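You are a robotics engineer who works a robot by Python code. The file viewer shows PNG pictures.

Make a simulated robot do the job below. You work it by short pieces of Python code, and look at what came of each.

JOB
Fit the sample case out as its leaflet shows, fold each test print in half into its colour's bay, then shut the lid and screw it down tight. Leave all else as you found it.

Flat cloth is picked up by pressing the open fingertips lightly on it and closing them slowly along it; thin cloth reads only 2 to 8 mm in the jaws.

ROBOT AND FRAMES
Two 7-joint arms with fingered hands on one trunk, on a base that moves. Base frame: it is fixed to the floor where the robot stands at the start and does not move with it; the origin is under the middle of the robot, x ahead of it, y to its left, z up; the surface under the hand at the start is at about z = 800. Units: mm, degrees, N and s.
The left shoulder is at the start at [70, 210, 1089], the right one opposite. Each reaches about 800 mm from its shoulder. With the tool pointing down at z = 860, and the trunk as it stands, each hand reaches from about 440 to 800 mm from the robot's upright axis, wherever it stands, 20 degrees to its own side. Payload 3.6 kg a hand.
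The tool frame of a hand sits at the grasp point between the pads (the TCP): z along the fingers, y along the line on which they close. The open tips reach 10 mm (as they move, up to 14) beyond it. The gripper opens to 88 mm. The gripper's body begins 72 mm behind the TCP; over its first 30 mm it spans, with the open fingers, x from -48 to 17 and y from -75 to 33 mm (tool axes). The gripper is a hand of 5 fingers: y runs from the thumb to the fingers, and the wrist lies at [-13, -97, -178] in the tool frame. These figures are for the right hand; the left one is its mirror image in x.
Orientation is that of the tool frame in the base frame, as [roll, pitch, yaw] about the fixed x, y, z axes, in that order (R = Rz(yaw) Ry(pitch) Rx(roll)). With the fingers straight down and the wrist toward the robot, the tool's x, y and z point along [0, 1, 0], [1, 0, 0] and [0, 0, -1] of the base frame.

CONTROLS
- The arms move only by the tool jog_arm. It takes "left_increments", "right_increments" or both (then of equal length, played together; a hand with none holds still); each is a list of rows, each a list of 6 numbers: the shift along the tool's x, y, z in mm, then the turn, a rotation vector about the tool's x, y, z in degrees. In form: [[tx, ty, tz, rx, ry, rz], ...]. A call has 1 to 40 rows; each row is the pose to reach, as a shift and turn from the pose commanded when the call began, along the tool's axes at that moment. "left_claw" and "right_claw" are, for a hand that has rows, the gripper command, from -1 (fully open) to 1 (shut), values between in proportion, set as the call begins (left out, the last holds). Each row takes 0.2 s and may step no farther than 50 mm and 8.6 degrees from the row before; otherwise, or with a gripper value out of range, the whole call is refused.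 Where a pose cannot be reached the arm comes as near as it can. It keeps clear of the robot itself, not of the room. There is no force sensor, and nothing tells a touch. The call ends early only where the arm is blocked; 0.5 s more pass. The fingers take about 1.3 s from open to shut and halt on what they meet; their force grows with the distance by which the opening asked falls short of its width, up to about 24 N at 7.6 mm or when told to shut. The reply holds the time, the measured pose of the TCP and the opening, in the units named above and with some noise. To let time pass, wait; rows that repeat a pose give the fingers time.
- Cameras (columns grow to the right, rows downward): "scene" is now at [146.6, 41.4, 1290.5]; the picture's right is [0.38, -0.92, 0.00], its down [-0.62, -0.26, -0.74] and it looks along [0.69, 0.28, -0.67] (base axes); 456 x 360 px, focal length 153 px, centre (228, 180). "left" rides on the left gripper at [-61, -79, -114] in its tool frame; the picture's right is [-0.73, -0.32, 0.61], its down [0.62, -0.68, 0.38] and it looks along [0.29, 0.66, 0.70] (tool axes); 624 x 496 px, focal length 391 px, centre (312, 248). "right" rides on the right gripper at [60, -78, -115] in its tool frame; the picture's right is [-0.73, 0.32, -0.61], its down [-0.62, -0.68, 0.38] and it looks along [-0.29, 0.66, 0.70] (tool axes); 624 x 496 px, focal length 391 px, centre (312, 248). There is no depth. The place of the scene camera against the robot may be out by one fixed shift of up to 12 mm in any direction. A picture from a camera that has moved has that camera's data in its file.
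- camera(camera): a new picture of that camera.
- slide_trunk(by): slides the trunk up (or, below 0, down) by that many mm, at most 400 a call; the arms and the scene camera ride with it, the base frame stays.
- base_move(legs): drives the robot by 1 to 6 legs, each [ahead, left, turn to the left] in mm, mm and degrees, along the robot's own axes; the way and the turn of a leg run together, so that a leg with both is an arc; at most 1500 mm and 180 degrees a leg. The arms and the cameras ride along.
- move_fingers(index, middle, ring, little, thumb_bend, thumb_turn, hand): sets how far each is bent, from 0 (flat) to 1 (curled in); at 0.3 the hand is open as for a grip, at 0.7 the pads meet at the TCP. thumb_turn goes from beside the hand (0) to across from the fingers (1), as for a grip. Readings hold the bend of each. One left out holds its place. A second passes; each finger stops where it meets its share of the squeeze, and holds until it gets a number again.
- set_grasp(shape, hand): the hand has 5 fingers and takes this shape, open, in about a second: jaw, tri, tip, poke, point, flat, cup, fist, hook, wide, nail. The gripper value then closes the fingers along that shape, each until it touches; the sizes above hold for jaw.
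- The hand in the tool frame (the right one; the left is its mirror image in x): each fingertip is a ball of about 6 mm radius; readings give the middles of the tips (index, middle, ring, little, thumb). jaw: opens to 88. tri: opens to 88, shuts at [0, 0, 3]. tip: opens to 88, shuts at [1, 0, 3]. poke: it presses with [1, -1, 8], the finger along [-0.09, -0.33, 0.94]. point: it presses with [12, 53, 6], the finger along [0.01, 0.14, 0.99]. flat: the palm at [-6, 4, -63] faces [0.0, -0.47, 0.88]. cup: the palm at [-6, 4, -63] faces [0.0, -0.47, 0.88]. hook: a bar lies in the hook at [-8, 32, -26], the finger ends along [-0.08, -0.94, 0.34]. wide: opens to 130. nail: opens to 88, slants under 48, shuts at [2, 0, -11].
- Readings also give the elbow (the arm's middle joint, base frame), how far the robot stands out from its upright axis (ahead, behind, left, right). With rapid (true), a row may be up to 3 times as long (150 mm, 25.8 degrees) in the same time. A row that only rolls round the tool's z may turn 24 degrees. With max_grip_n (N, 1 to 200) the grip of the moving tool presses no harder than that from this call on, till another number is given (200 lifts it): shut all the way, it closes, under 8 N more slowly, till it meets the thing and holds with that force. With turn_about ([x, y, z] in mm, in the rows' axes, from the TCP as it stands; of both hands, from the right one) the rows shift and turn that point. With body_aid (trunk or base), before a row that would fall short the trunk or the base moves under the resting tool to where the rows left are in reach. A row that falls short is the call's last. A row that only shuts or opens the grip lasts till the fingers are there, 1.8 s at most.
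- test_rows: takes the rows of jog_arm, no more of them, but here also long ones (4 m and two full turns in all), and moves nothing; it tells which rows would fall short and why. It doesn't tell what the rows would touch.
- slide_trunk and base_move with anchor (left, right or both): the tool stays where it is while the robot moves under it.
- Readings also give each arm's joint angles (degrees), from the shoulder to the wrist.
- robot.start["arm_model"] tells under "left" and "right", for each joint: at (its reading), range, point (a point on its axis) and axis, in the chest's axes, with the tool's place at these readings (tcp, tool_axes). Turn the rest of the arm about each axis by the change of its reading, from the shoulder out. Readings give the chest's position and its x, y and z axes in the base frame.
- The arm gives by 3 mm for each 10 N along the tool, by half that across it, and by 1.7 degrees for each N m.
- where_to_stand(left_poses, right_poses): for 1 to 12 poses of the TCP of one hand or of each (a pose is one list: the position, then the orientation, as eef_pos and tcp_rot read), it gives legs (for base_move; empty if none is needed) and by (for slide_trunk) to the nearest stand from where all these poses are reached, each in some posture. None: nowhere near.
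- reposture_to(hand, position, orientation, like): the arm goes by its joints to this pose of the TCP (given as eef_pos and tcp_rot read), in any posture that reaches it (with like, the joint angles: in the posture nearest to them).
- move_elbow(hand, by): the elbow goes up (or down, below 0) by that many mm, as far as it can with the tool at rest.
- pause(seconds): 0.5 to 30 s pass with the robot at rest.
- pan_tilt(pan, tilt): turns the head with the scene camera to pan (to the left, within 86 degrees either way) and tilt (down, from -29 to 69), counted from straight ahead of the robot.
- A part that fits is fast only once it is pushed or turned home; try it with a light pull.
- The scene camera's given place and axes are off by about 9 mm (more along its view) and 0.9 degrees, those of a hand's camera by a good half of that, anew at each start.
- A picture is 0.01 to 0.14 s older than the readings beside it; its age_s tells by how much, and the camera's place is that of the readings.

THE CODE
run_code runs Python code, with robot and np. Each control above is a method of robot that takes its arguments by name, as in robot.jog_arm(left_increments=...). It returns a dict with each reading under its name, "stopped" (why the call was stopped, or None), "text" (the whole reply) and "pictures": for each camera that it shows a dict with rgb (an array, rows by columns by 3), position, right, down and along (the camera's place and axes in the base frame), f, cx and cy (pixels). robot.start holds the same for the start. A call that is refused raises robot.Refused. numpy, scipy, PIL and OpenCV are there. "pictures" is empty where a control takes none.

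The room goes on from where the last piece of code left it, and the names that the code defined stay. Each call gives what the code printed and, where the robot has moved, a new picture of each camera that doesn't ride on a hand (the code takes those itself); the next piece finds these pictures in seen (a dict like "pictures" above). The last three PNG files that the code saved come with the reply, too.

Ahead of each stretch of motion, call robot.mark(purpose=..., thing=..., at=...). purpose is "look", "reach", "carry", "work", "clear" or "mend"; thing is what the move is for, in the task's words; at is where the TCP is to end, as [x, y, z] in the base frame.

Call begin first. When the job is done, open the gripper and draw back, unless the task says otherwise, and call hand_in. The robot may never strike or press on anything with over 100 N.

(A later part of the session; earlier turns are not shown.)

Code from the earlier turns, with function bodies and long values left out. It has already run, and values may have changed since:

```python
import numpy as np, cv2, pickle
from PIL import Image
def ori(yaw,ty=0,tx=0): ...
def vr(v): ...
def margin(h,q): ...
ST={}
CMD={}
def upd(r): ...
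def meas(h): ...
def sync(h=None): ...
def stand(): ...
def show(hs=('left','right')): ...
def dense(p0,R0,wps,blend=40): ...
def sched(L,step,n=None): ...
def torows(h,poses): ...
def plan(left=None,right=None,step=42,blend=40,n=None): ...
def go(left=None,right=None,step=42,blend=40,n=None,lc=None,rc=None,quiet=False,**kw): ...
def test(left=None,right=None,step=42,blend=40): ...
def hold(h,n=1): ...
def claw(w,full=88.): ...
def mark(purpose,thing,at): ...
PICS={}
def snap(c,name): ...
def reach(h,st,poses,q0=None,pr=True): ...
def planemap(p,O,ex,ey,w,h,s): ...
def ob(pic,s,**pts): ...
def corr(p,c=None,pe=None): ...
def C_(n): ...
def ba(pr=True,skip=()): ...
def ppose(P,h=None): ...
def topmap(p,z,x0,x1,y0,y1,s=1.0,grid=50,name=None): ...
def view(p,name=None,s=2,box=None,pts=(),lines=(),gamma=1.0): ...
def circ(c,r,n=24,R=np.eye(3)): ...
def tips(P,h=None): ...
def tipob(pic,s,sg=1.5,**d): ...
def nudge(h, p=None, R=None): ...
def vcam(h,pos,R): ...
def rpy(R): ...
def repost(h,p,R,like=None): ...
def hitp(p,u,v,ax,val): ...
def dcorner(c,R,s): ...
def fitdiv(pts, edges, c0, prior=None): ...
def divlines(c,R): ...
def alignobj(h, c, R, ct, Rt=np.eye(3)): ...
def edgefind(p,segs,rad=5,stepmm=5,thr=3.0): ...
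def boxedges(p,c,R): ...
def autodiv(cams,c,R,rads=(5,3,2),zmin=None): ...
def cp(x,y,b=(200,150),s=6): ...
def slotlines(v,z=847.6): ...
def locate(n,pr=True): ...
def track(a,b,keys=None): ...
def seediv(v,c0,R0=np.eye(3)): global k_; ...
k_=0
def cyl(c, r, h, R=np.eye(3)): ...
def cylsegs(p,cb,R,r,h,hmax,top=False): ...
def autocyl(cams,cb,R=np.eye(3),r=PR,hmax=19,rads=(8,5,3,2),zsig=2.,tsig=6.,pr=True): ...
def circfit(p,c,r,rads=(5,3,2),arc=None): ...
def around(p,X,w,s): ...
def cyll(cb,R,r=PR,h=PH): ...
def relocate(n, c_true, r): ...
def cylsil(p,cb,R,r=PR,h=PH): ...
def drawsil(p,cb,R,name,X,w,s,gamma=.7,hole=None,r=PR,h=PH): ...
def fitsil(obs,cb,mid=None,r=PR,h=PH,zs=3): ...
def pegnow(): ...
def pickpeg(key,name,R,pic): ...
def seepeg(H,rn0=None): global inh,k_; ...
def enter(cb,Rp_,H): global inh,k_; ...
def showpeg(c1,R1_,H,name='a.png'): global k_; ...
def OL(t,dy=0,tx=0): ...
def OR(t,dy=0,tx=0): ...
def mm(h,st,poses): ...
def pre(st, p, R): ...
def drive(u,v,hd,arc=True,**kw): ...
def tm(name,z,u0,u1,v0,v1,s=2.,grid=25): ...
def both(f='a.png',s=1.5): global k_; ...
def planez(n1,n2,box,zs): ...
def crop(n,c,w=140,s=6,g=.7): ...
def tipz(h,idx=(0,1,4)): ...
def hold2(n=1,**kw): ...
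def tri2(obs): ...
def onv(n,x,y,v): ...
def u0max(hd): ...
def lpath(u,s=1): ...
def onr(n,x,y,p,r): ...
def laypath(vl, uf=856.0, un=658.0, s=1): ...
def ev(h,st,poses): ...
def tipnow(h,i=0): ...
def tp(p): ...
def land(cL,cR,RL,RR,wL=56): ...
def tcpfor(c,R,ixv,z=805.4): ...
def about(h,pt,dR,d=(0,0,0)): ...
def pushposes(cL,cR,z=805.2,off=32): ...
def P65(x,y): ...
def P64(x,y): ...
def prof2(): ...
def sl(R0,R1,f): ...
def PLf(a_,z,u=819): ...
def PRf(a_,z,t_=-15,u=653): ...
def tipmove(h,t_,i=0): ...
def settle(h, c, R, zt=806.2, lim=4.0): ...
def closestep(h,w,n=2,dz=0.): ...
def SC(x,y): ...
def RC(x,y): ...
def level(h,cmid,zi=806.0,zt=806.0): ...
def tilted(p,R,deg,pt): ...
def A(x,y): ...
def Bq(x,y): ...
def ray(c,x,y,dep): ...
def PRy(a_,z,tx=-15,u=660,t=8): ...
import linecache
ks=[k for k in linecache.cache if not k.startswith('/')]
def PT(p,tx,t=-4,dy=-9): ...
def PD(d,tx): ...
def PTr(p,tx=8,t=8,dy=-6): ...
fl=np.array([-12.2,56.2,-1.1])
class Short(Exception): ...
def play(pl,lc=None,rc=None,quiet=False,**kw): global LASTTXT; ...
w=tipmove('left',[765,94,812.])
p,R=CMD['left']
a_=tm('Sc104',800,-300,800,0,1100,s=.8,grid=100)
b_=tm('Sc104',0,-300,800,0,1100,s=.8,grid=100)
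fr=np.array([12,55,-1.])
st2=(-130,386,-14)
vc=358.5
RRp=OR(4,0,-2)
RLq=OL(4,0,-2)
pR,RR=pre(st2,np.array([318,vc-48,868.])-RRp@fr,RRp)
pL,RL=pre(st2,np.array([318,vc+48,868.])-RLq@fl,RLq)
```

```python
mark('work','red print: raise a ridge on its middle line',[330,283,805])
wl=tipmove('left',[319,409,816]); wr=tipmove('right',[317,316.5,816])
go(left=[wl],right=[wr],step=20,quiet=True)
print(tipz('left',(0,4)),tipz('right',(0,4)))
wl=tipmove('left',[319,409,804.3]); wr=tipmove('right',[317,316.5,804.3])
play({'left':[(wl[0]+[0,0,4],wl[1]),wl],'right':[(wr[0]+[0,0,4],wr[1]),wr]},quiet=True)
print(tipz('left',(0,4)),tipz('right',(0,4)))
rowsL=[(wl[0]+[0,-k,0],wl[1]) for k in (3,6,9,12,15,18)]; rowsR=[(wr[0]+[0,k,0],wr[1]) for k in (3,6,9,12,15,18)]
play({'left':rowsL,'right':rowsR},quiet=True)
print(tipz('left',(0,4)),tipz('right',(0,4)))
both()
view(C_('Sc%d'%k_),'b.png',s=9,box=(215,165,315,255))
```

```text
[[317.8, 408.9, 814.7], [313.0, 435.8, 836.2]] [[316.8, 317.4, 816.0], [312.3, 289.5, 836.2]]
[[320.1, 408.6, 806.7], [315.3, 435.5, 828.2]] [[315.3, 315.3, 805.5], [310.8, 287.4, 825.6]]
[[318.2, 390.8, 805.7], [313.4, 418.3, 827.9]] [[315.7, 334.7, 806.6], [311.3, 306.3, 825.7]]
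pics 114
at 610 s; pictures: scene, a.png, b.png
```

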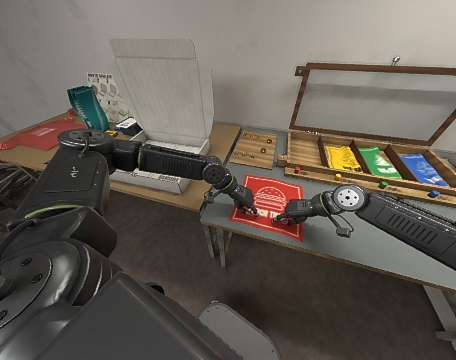

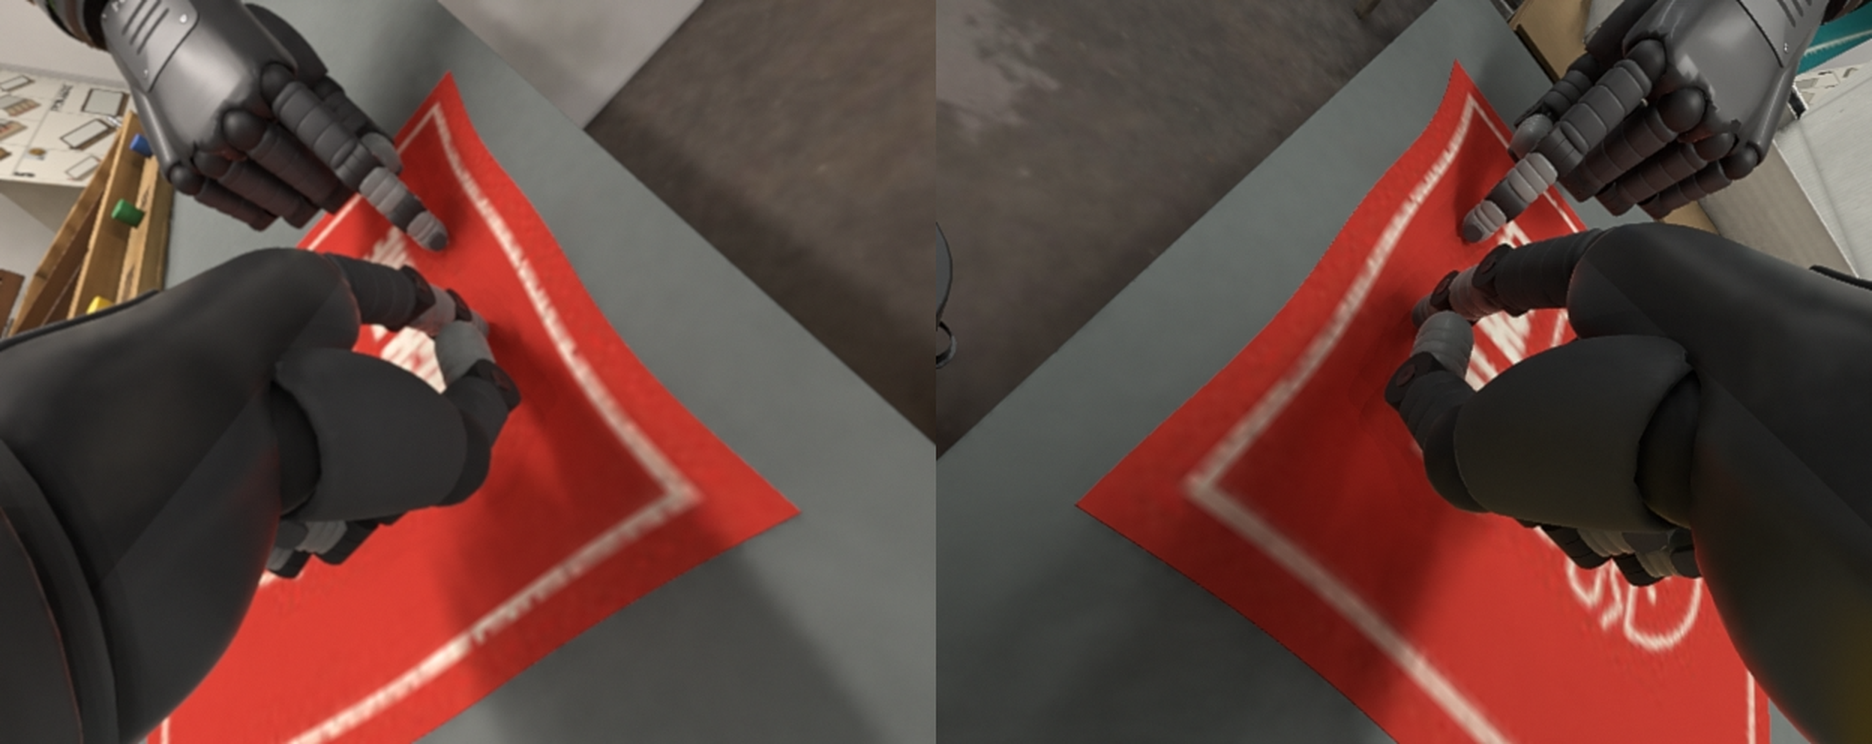

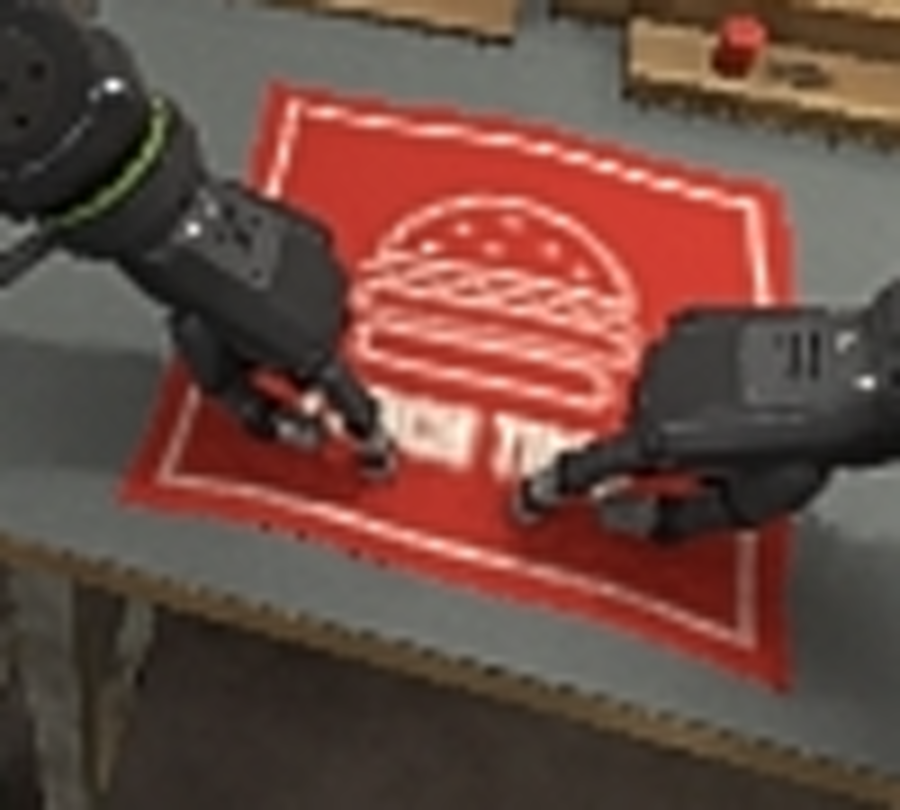

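```python
Image.fromarray(np.hstack([tm('Lc114',801.5,240,440,200,520,s=2.6),tm('Rc114',801.5,240,440,200,520,s=2.6)])).save('a.png')
print(ST['left_fingertips'][0],ST['right_fingertips'][0],ST['left_bend'],ST['right_bend']); show()
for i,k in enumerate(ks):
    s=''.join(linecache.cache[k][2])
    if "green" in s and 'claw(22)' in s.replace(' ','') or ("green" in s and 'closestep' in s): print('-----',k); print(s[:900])
```

```text
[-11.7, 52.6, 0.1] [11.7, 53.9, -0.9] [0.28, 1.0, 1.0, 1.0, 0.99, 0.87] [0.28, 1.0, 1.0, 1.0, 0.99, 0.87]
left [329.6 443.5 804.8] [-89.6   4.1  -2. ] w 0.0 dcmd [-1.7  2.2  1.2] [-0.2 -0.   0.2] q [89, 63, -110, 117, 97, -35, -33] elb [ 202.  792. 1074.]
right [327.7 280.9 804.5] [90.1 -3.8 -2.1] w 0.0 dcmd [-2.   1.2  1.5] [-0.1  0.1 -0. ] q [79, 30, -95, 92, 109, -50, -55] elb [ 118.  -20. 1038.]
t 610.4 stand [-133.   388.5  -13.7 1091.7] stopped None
at 610 s; pictures: a.png
```

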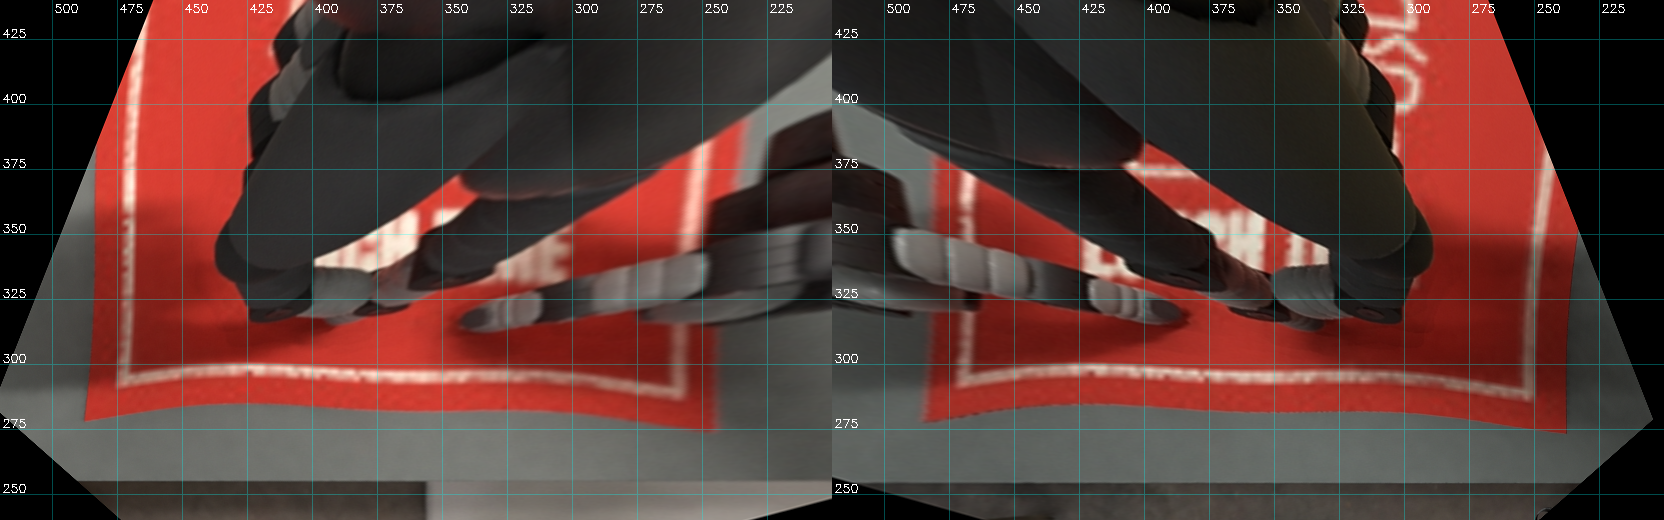

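```python
pl,Rl=CMD['left']; pr,Rr=CMD['right']
play({'left':[(pl+[0,7,.5],Rl),(pl+[0,13,0],Rl),(pl+[0,13,-3.2],Rl)],'right':[(pr+[0,-7,.5],Rr),(pr+[0,-13,0],Rr),(pr+[0,-13,-3.7],Rr)]},quiet=True)
print(tipz('left',(0,4)),tipz('right',(0,4)),ST['left_fingertips'][0],ST['right_fingertips'][0]); show()
pl,Rl=CMD['left']; pr,Rr=CMD['right']
play({'left':[(pl+[0,-k,0],Rl) for k in (2.5,5,7.5,10)],'right':[(pr+[0,k,0],Rr) for k in (2.5,5,7.5,10)]},quiet=True)
print(tipz('left',(0,4)),tipz('right',(0,4)),ST['left_fingertips'][0],ST['right_fingertips'][0])
both()
view(C_('Sc%d'%k_),'b.png',s=9,box=(215,165,315,255))
```

```text
[[319.9, 402.3, 805.2], [314.3, 431.2, 825.8]] [[316.6, 322.7, 806.4], [311.0, 293.5, 824.4]] [-10.7, 54.0, -1.2] [10.5, 54.6, -1.7]
left [330.6 456.3 802.6] [-89.7   4.   -2.3] w 0.0 dcmd [-0.8  2.   2.2] [-0.5  0.1  0.1] q [88, 66, -109, 117, 99, -35, -37] elb [ 196.  799. 1076.]
right [327.3 268.2 803. ] [90.  -3.8 -2.5] w 0.0 dcmd [-2.3  1.5  3.7] [ 0.3  0.1 -0.1] q [79, 32, -94, 92, 110, -51, -57] elb [ 114.  -29. 1033.]
t 611.5 stand [-132.6  388.8  -13.8 1092. ] stopped None
[[318.5, 399.2, 805.7], [314.5, 421.7, 828.6]] [[316.2, 323.7, 804.9], [310.9, 301.0, 826.4]] [-12.3, 47.3, 0.8] [11.1, 47.8, 1.5]
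pics 115
at 613 s; pictures: scene, a.png, b.png
```

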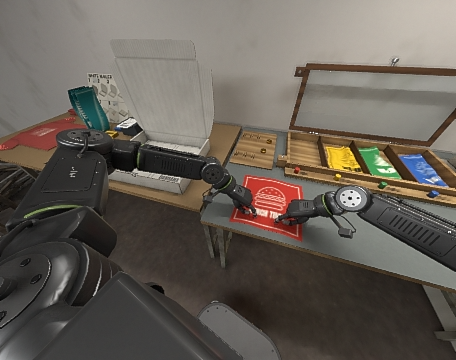

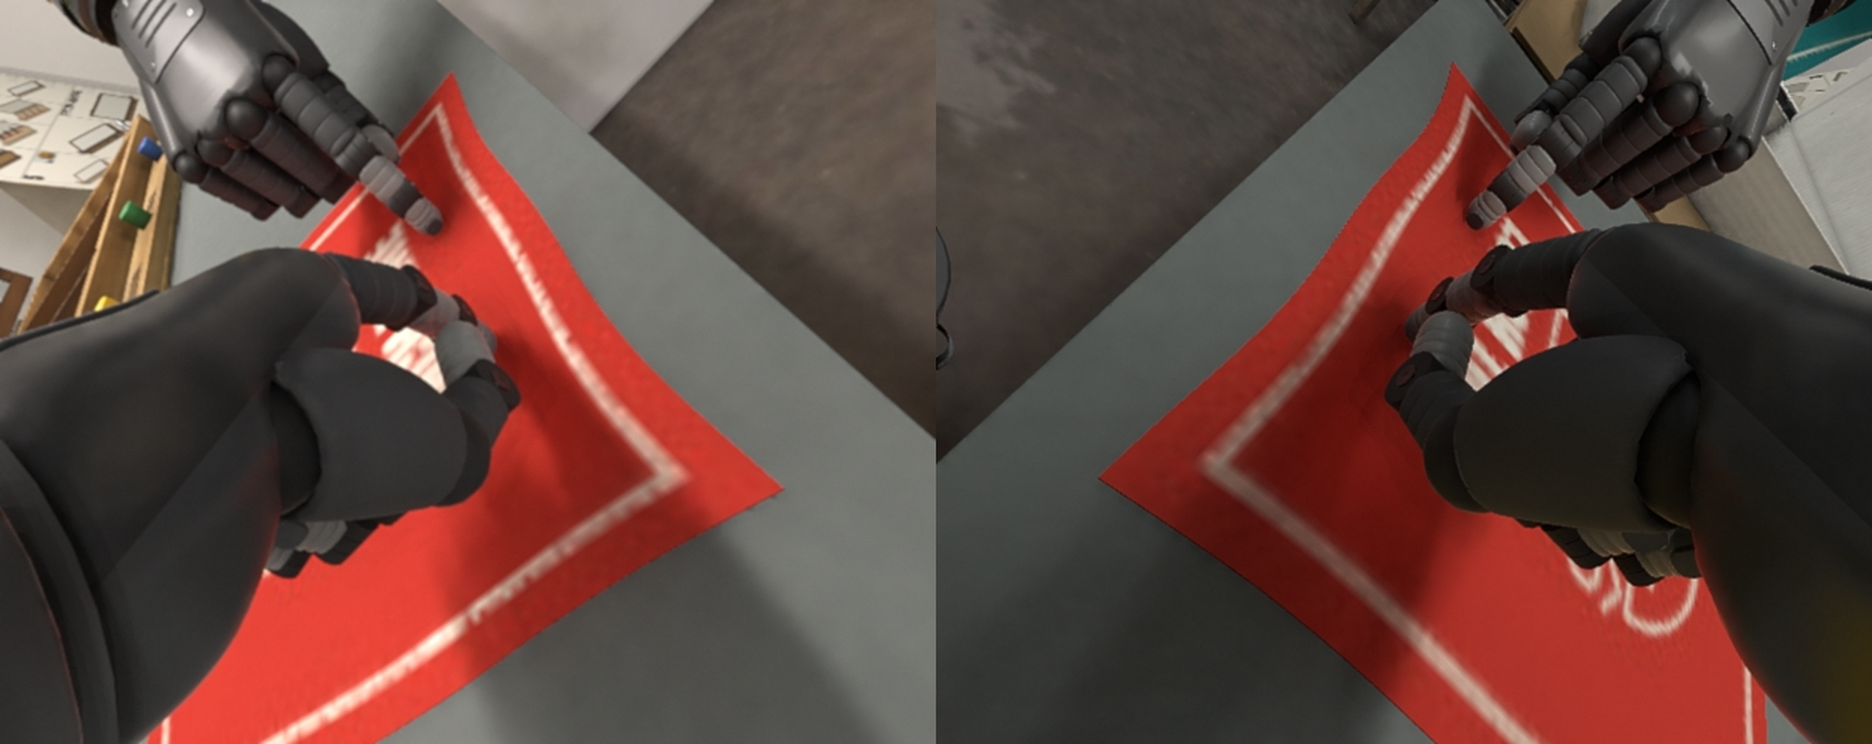

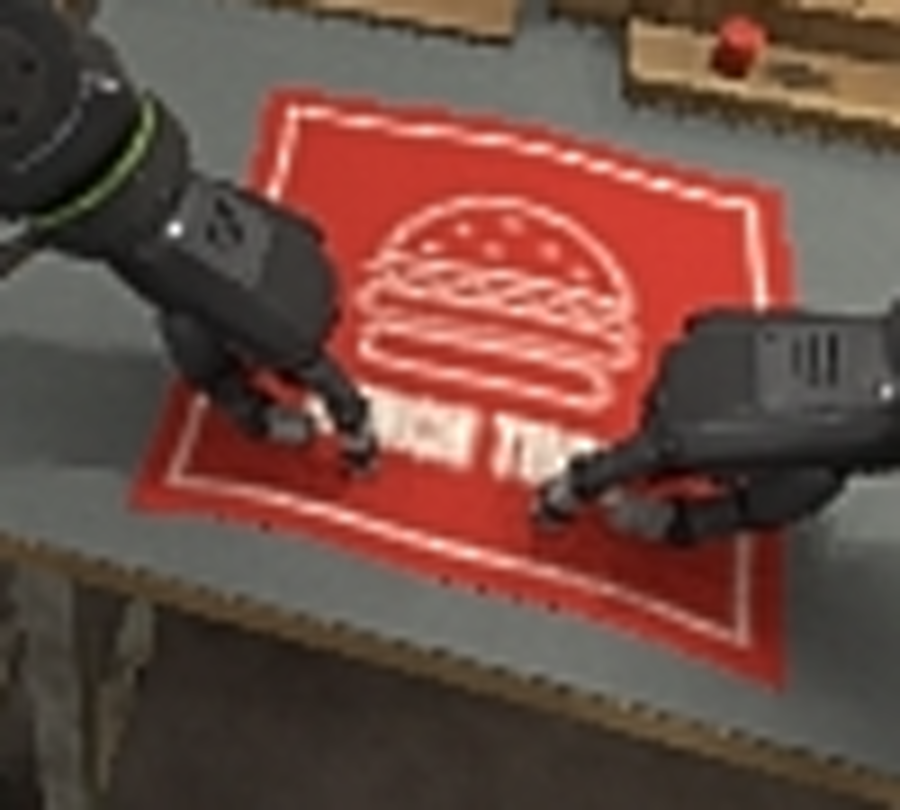

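```python
pl,Rl=CMD['left']; pr,Rr=CMD['right']
play({'left':[(pl+[0,-k,0],Rl) for k in (2.5,5,7.5,10)],'right':[(pr+[0,k,0],Rr) for k in (2.5,5,7.5,10)]},quiet=True)
print(tipz('left',(0,4)),tipz('right',(0,4)),ST['left_fingertips'][0],ST['right_fingertips'][0]); show()
both()
view(C_('Sc%d'%k_),'b.png',s=9,box=(215,165,315,255))
```

```text
[[319.0, 382.6, 805.6], [314.2, 410.4, 826.1]] [[315.5, 342.1, 804.0], [311.6, 311.8, 823.6]] [-11.5, 52.8, -1.4] [12.3, 55.5, -0.1]
left [330.4 435.4 802.8] [-89.6   4.   -2.4] w 80.7 dcmd [-1.   1.2  2.4] [-0.6  0.1  0.2] q [90, 62, -111, 116, 97, -33, -32] elb [ 208.  784. 1078.]
right [328.1 286.6 802.2] [90.1 -3.9 -2.6] w 0.0 dcmd [-1.6 -0.   2.9] [0.4 0.  0. ] q [78, 29, -95, 91, 108, -50, -54] elb [ 122.  -14. 1037.]
t 614.5 stand [-133.7  387.3  -13.7 1090.6] stopped None
pics 116
at 615 s; pictures: scene, a.png, b.png
```

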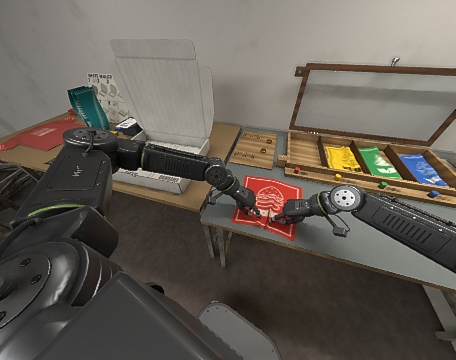

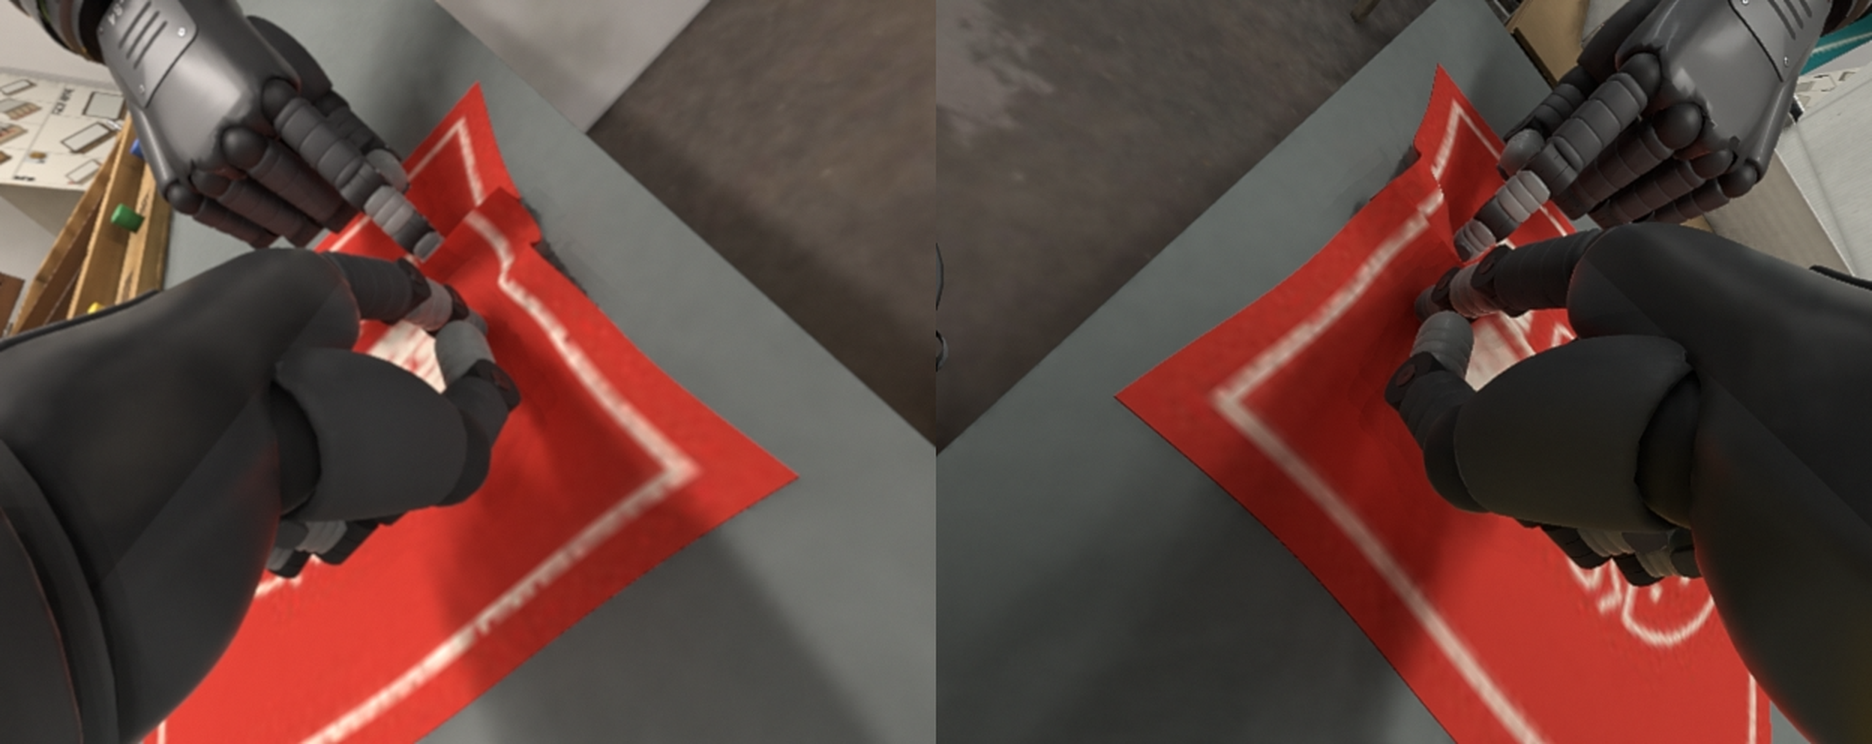

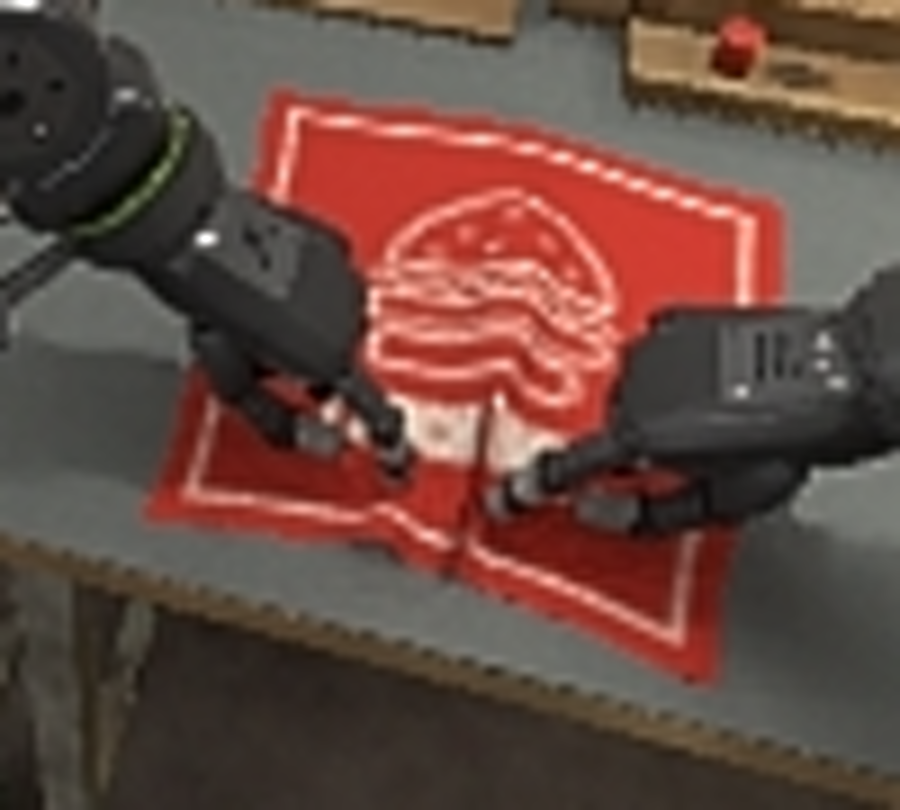

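```python
Image.fromarray(np.hstack([tm('Lc116',801.5,240,440,220,500,s=3.2),tm('Rc116',801.5,240,440,220,500,s=3.2)])).save('a.png')
def crop2(n,box,s,g=1.): 
    return np.array(Image.fromarray(PICS[n]['rgb']).crop(box).resize(((box[2]-box[0])*s,(box[3]-box[1])*s),Image.BICUBIC))
x=np.hstack([crop2('Lc116',(250,100,410,240),6),crop2('Rc116',(260,80,420,220),6)]).astype(float)
x=np.clip((x/255)**.6*1.2,0,1)*255
Image.fromarray(x.astype(np.uint8)).save('b.png')
Image.fromarray(tm('Sc116',801.5,240,570,200,520,s=2.6)).save('c.png')
```

```text
at 615 s; pictures: a.png, b.png, c.png
```

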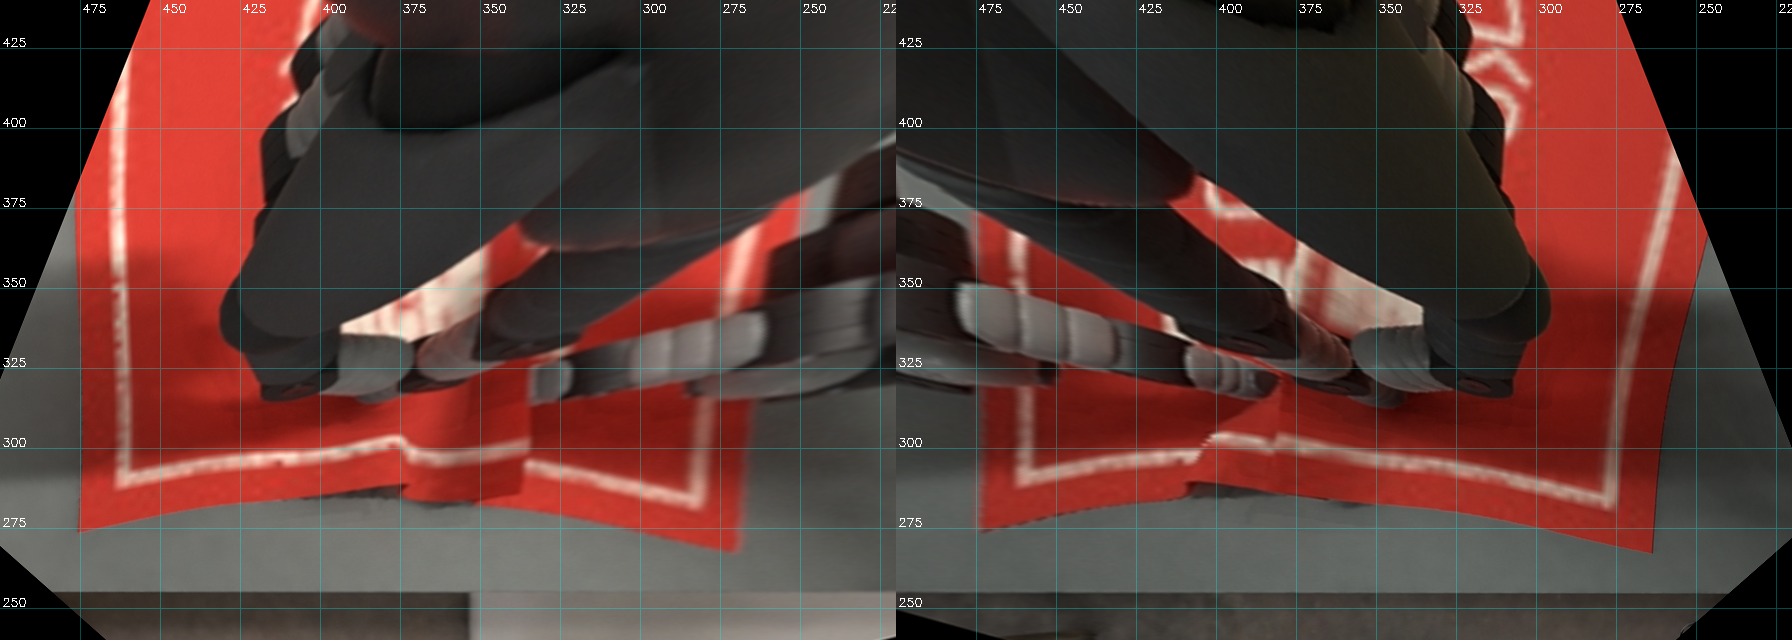

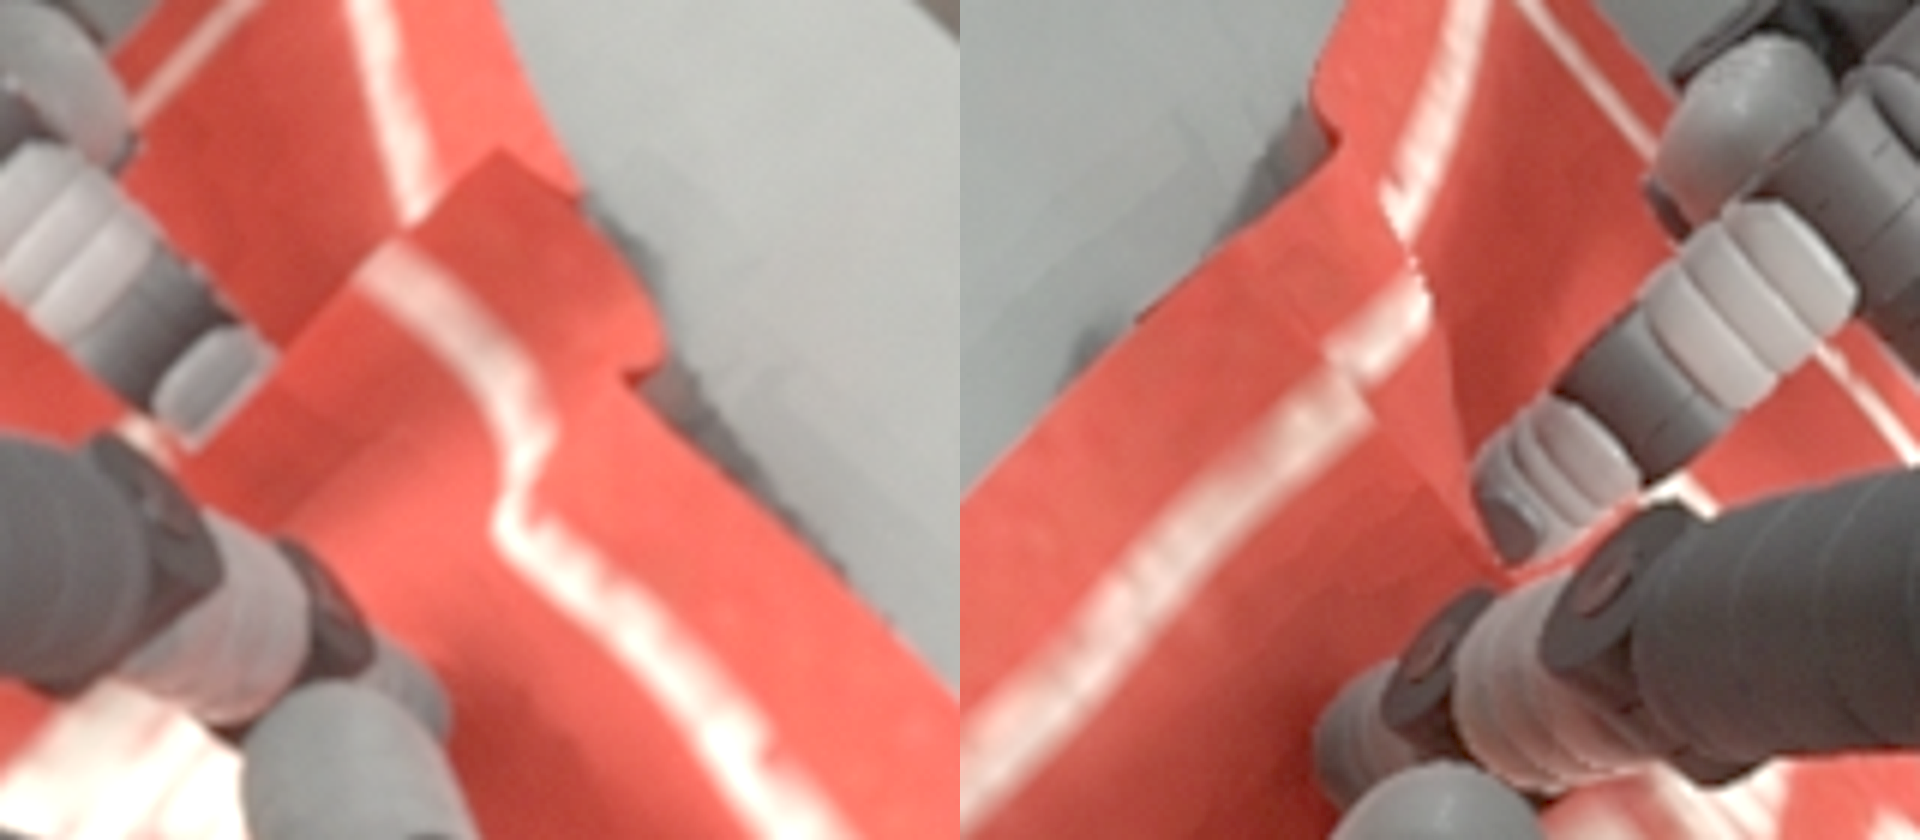

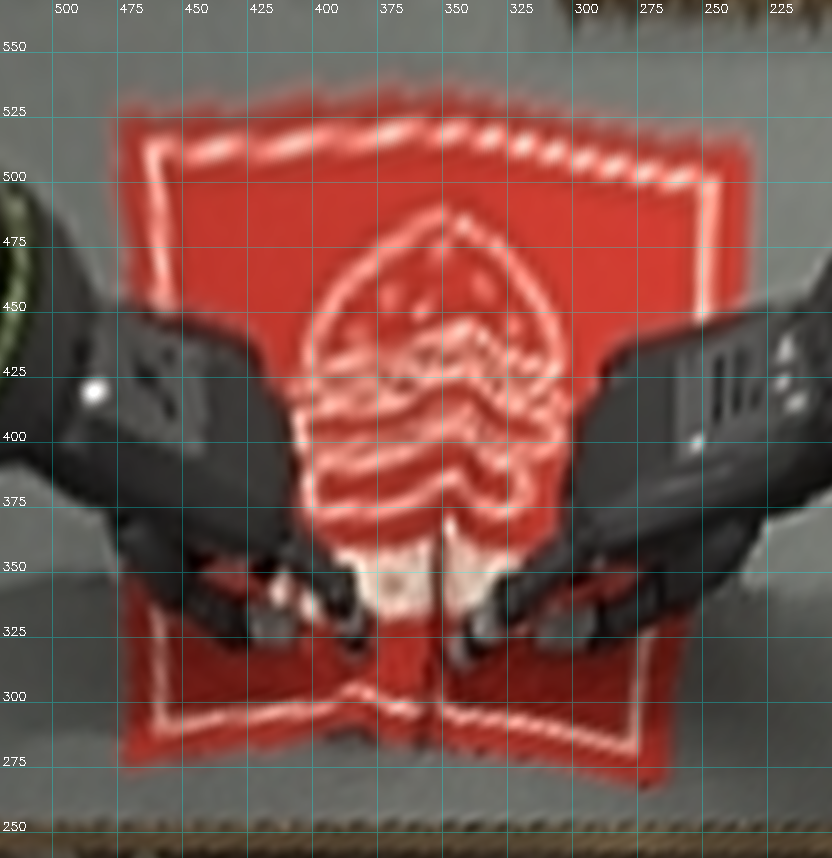

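```python
pl,Rl=CMD['left']
play({'left':[(pl+[0,1,9],Rl),(pl+[0,16,13],Rl),(pl+[0,29,7],Rl),(pl+[0,29,0],Rl)]},quiet=True)
print(tipz('left',(0,)))
both('c.png',1.)
pl,Rl=CMD['left']
play({'left':[(pl+[0,-k,0],Rl) for k in (3,6,9,12,15,18)]},quiet=True)
print(tipz('left',(0,)),tipz('right',(0,)))
both()
view(C_('Sc%d'%k_),'b.png',s=9,box=(215,165,315,255))
```

```text
[[318.2, 411.4, 803.3]]
pics 117
[[318.3, 391.2, 805.6]] [[317.0, 341.5, 804.3]]
pics 118
at 617 s; pictures: scene, c.png, a.png, b.png
```

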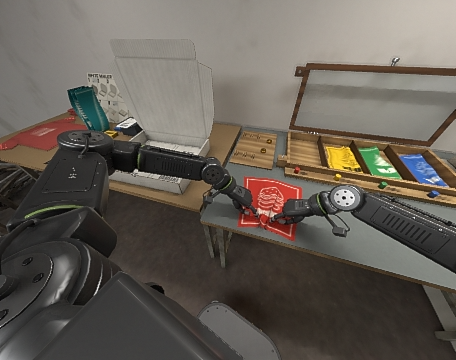

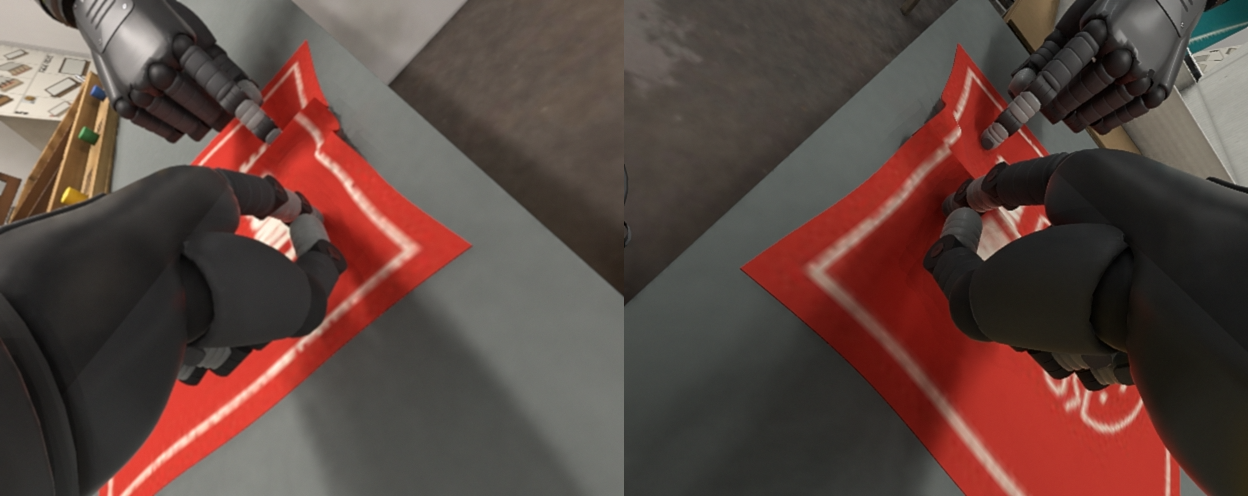

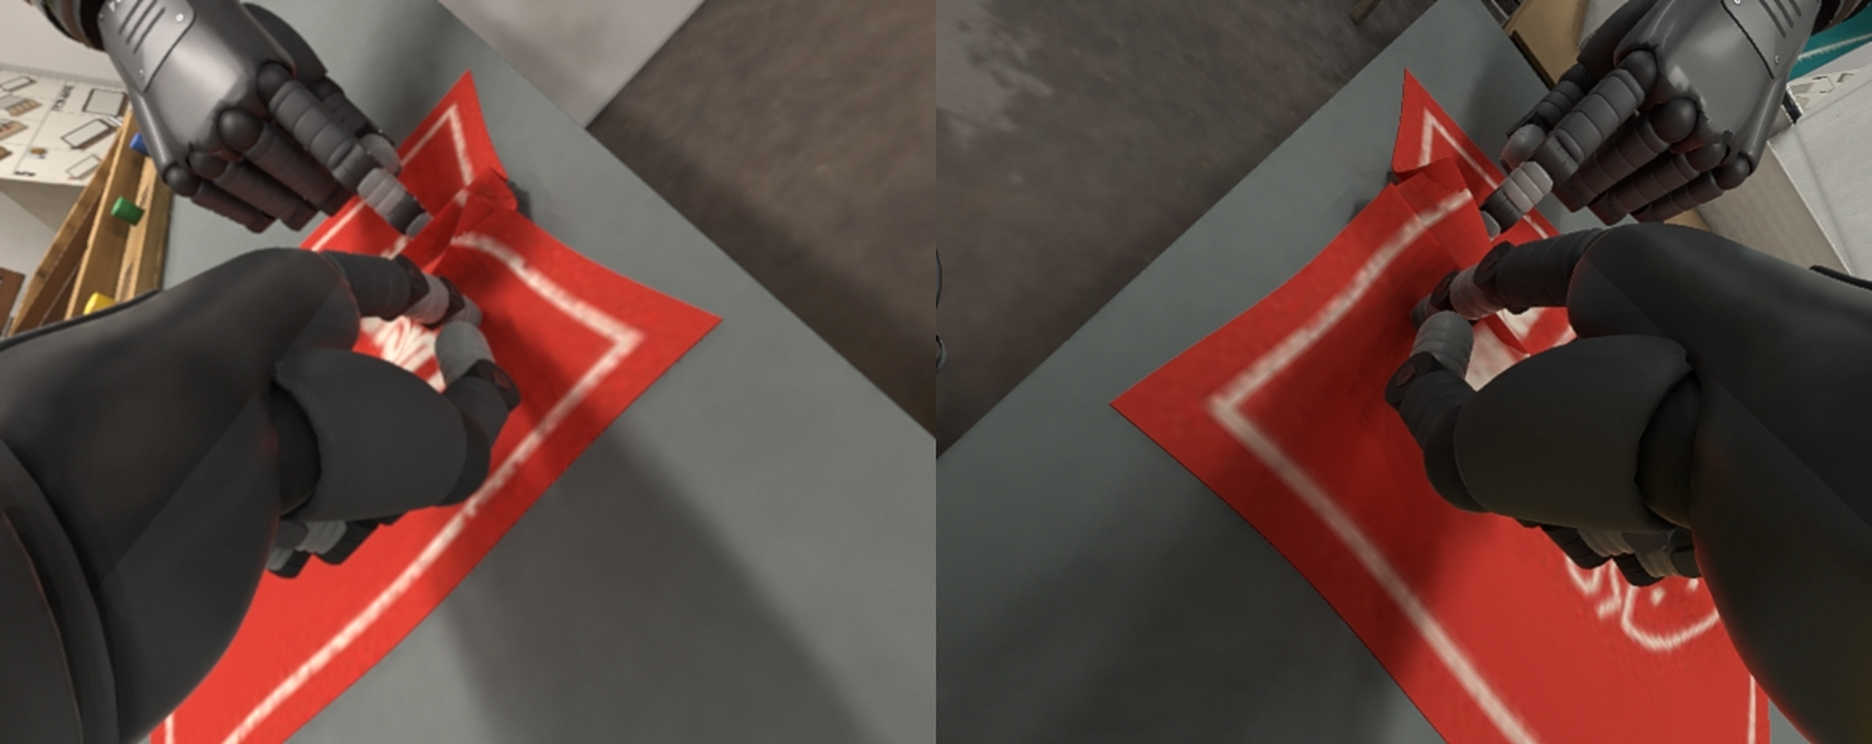

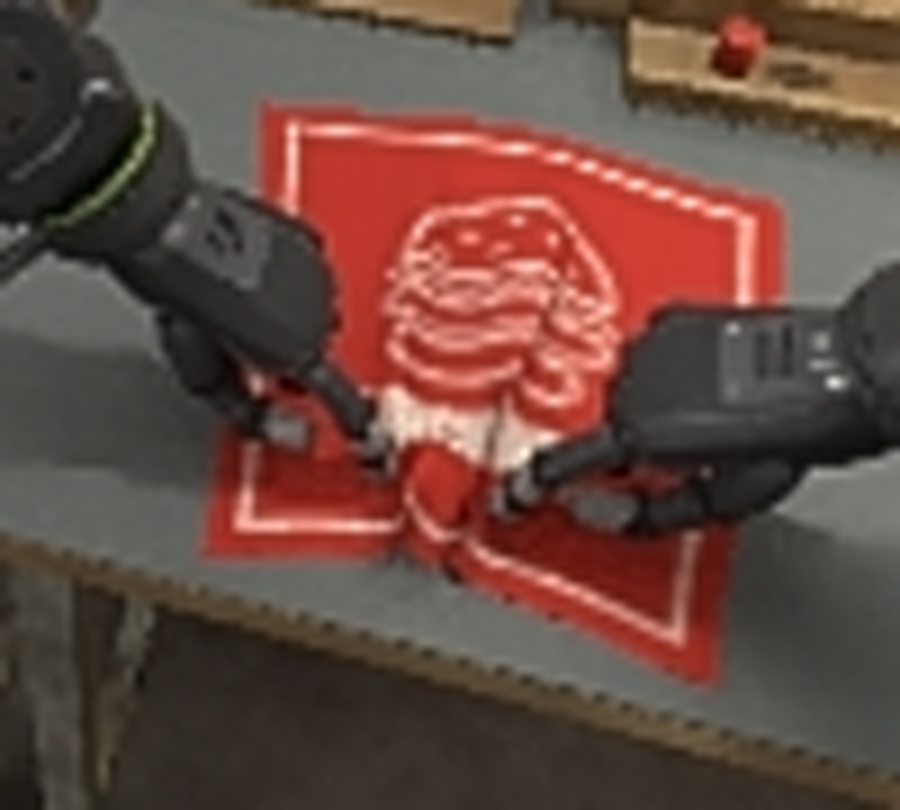

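```python
Image.fromarray(np.hstack([tm('Lc118',801.5,240,440,220,500,s=3.2),tm('Rc118',801.5,240,440,220,500,s=3.2)])).save('a.png')
x=np.hstack([crop2('Lc118',(240,80,400,220),6),crop2('Rc118',(260,80,420,220),6)]).astype(float)
x=np.clip((x/255)**.6*1.2,0,1)*255
Image.fromarray(x.astype(np.uint8)).save('b.png')
Image.fromarray(tm('Sc118',801.5,240,570,200,520,s=2.6)).save('c.png')
print(C_('Lc118')['position'],C_('Rc118')['position'],C_('Sc118')['position'])
```

```text
[266.35 529.88 914.49] [264.45 210.93 907.15] [  12.48  401.87 1278.73]
at 617 s; pictures: a.png, b.png, c.png
```

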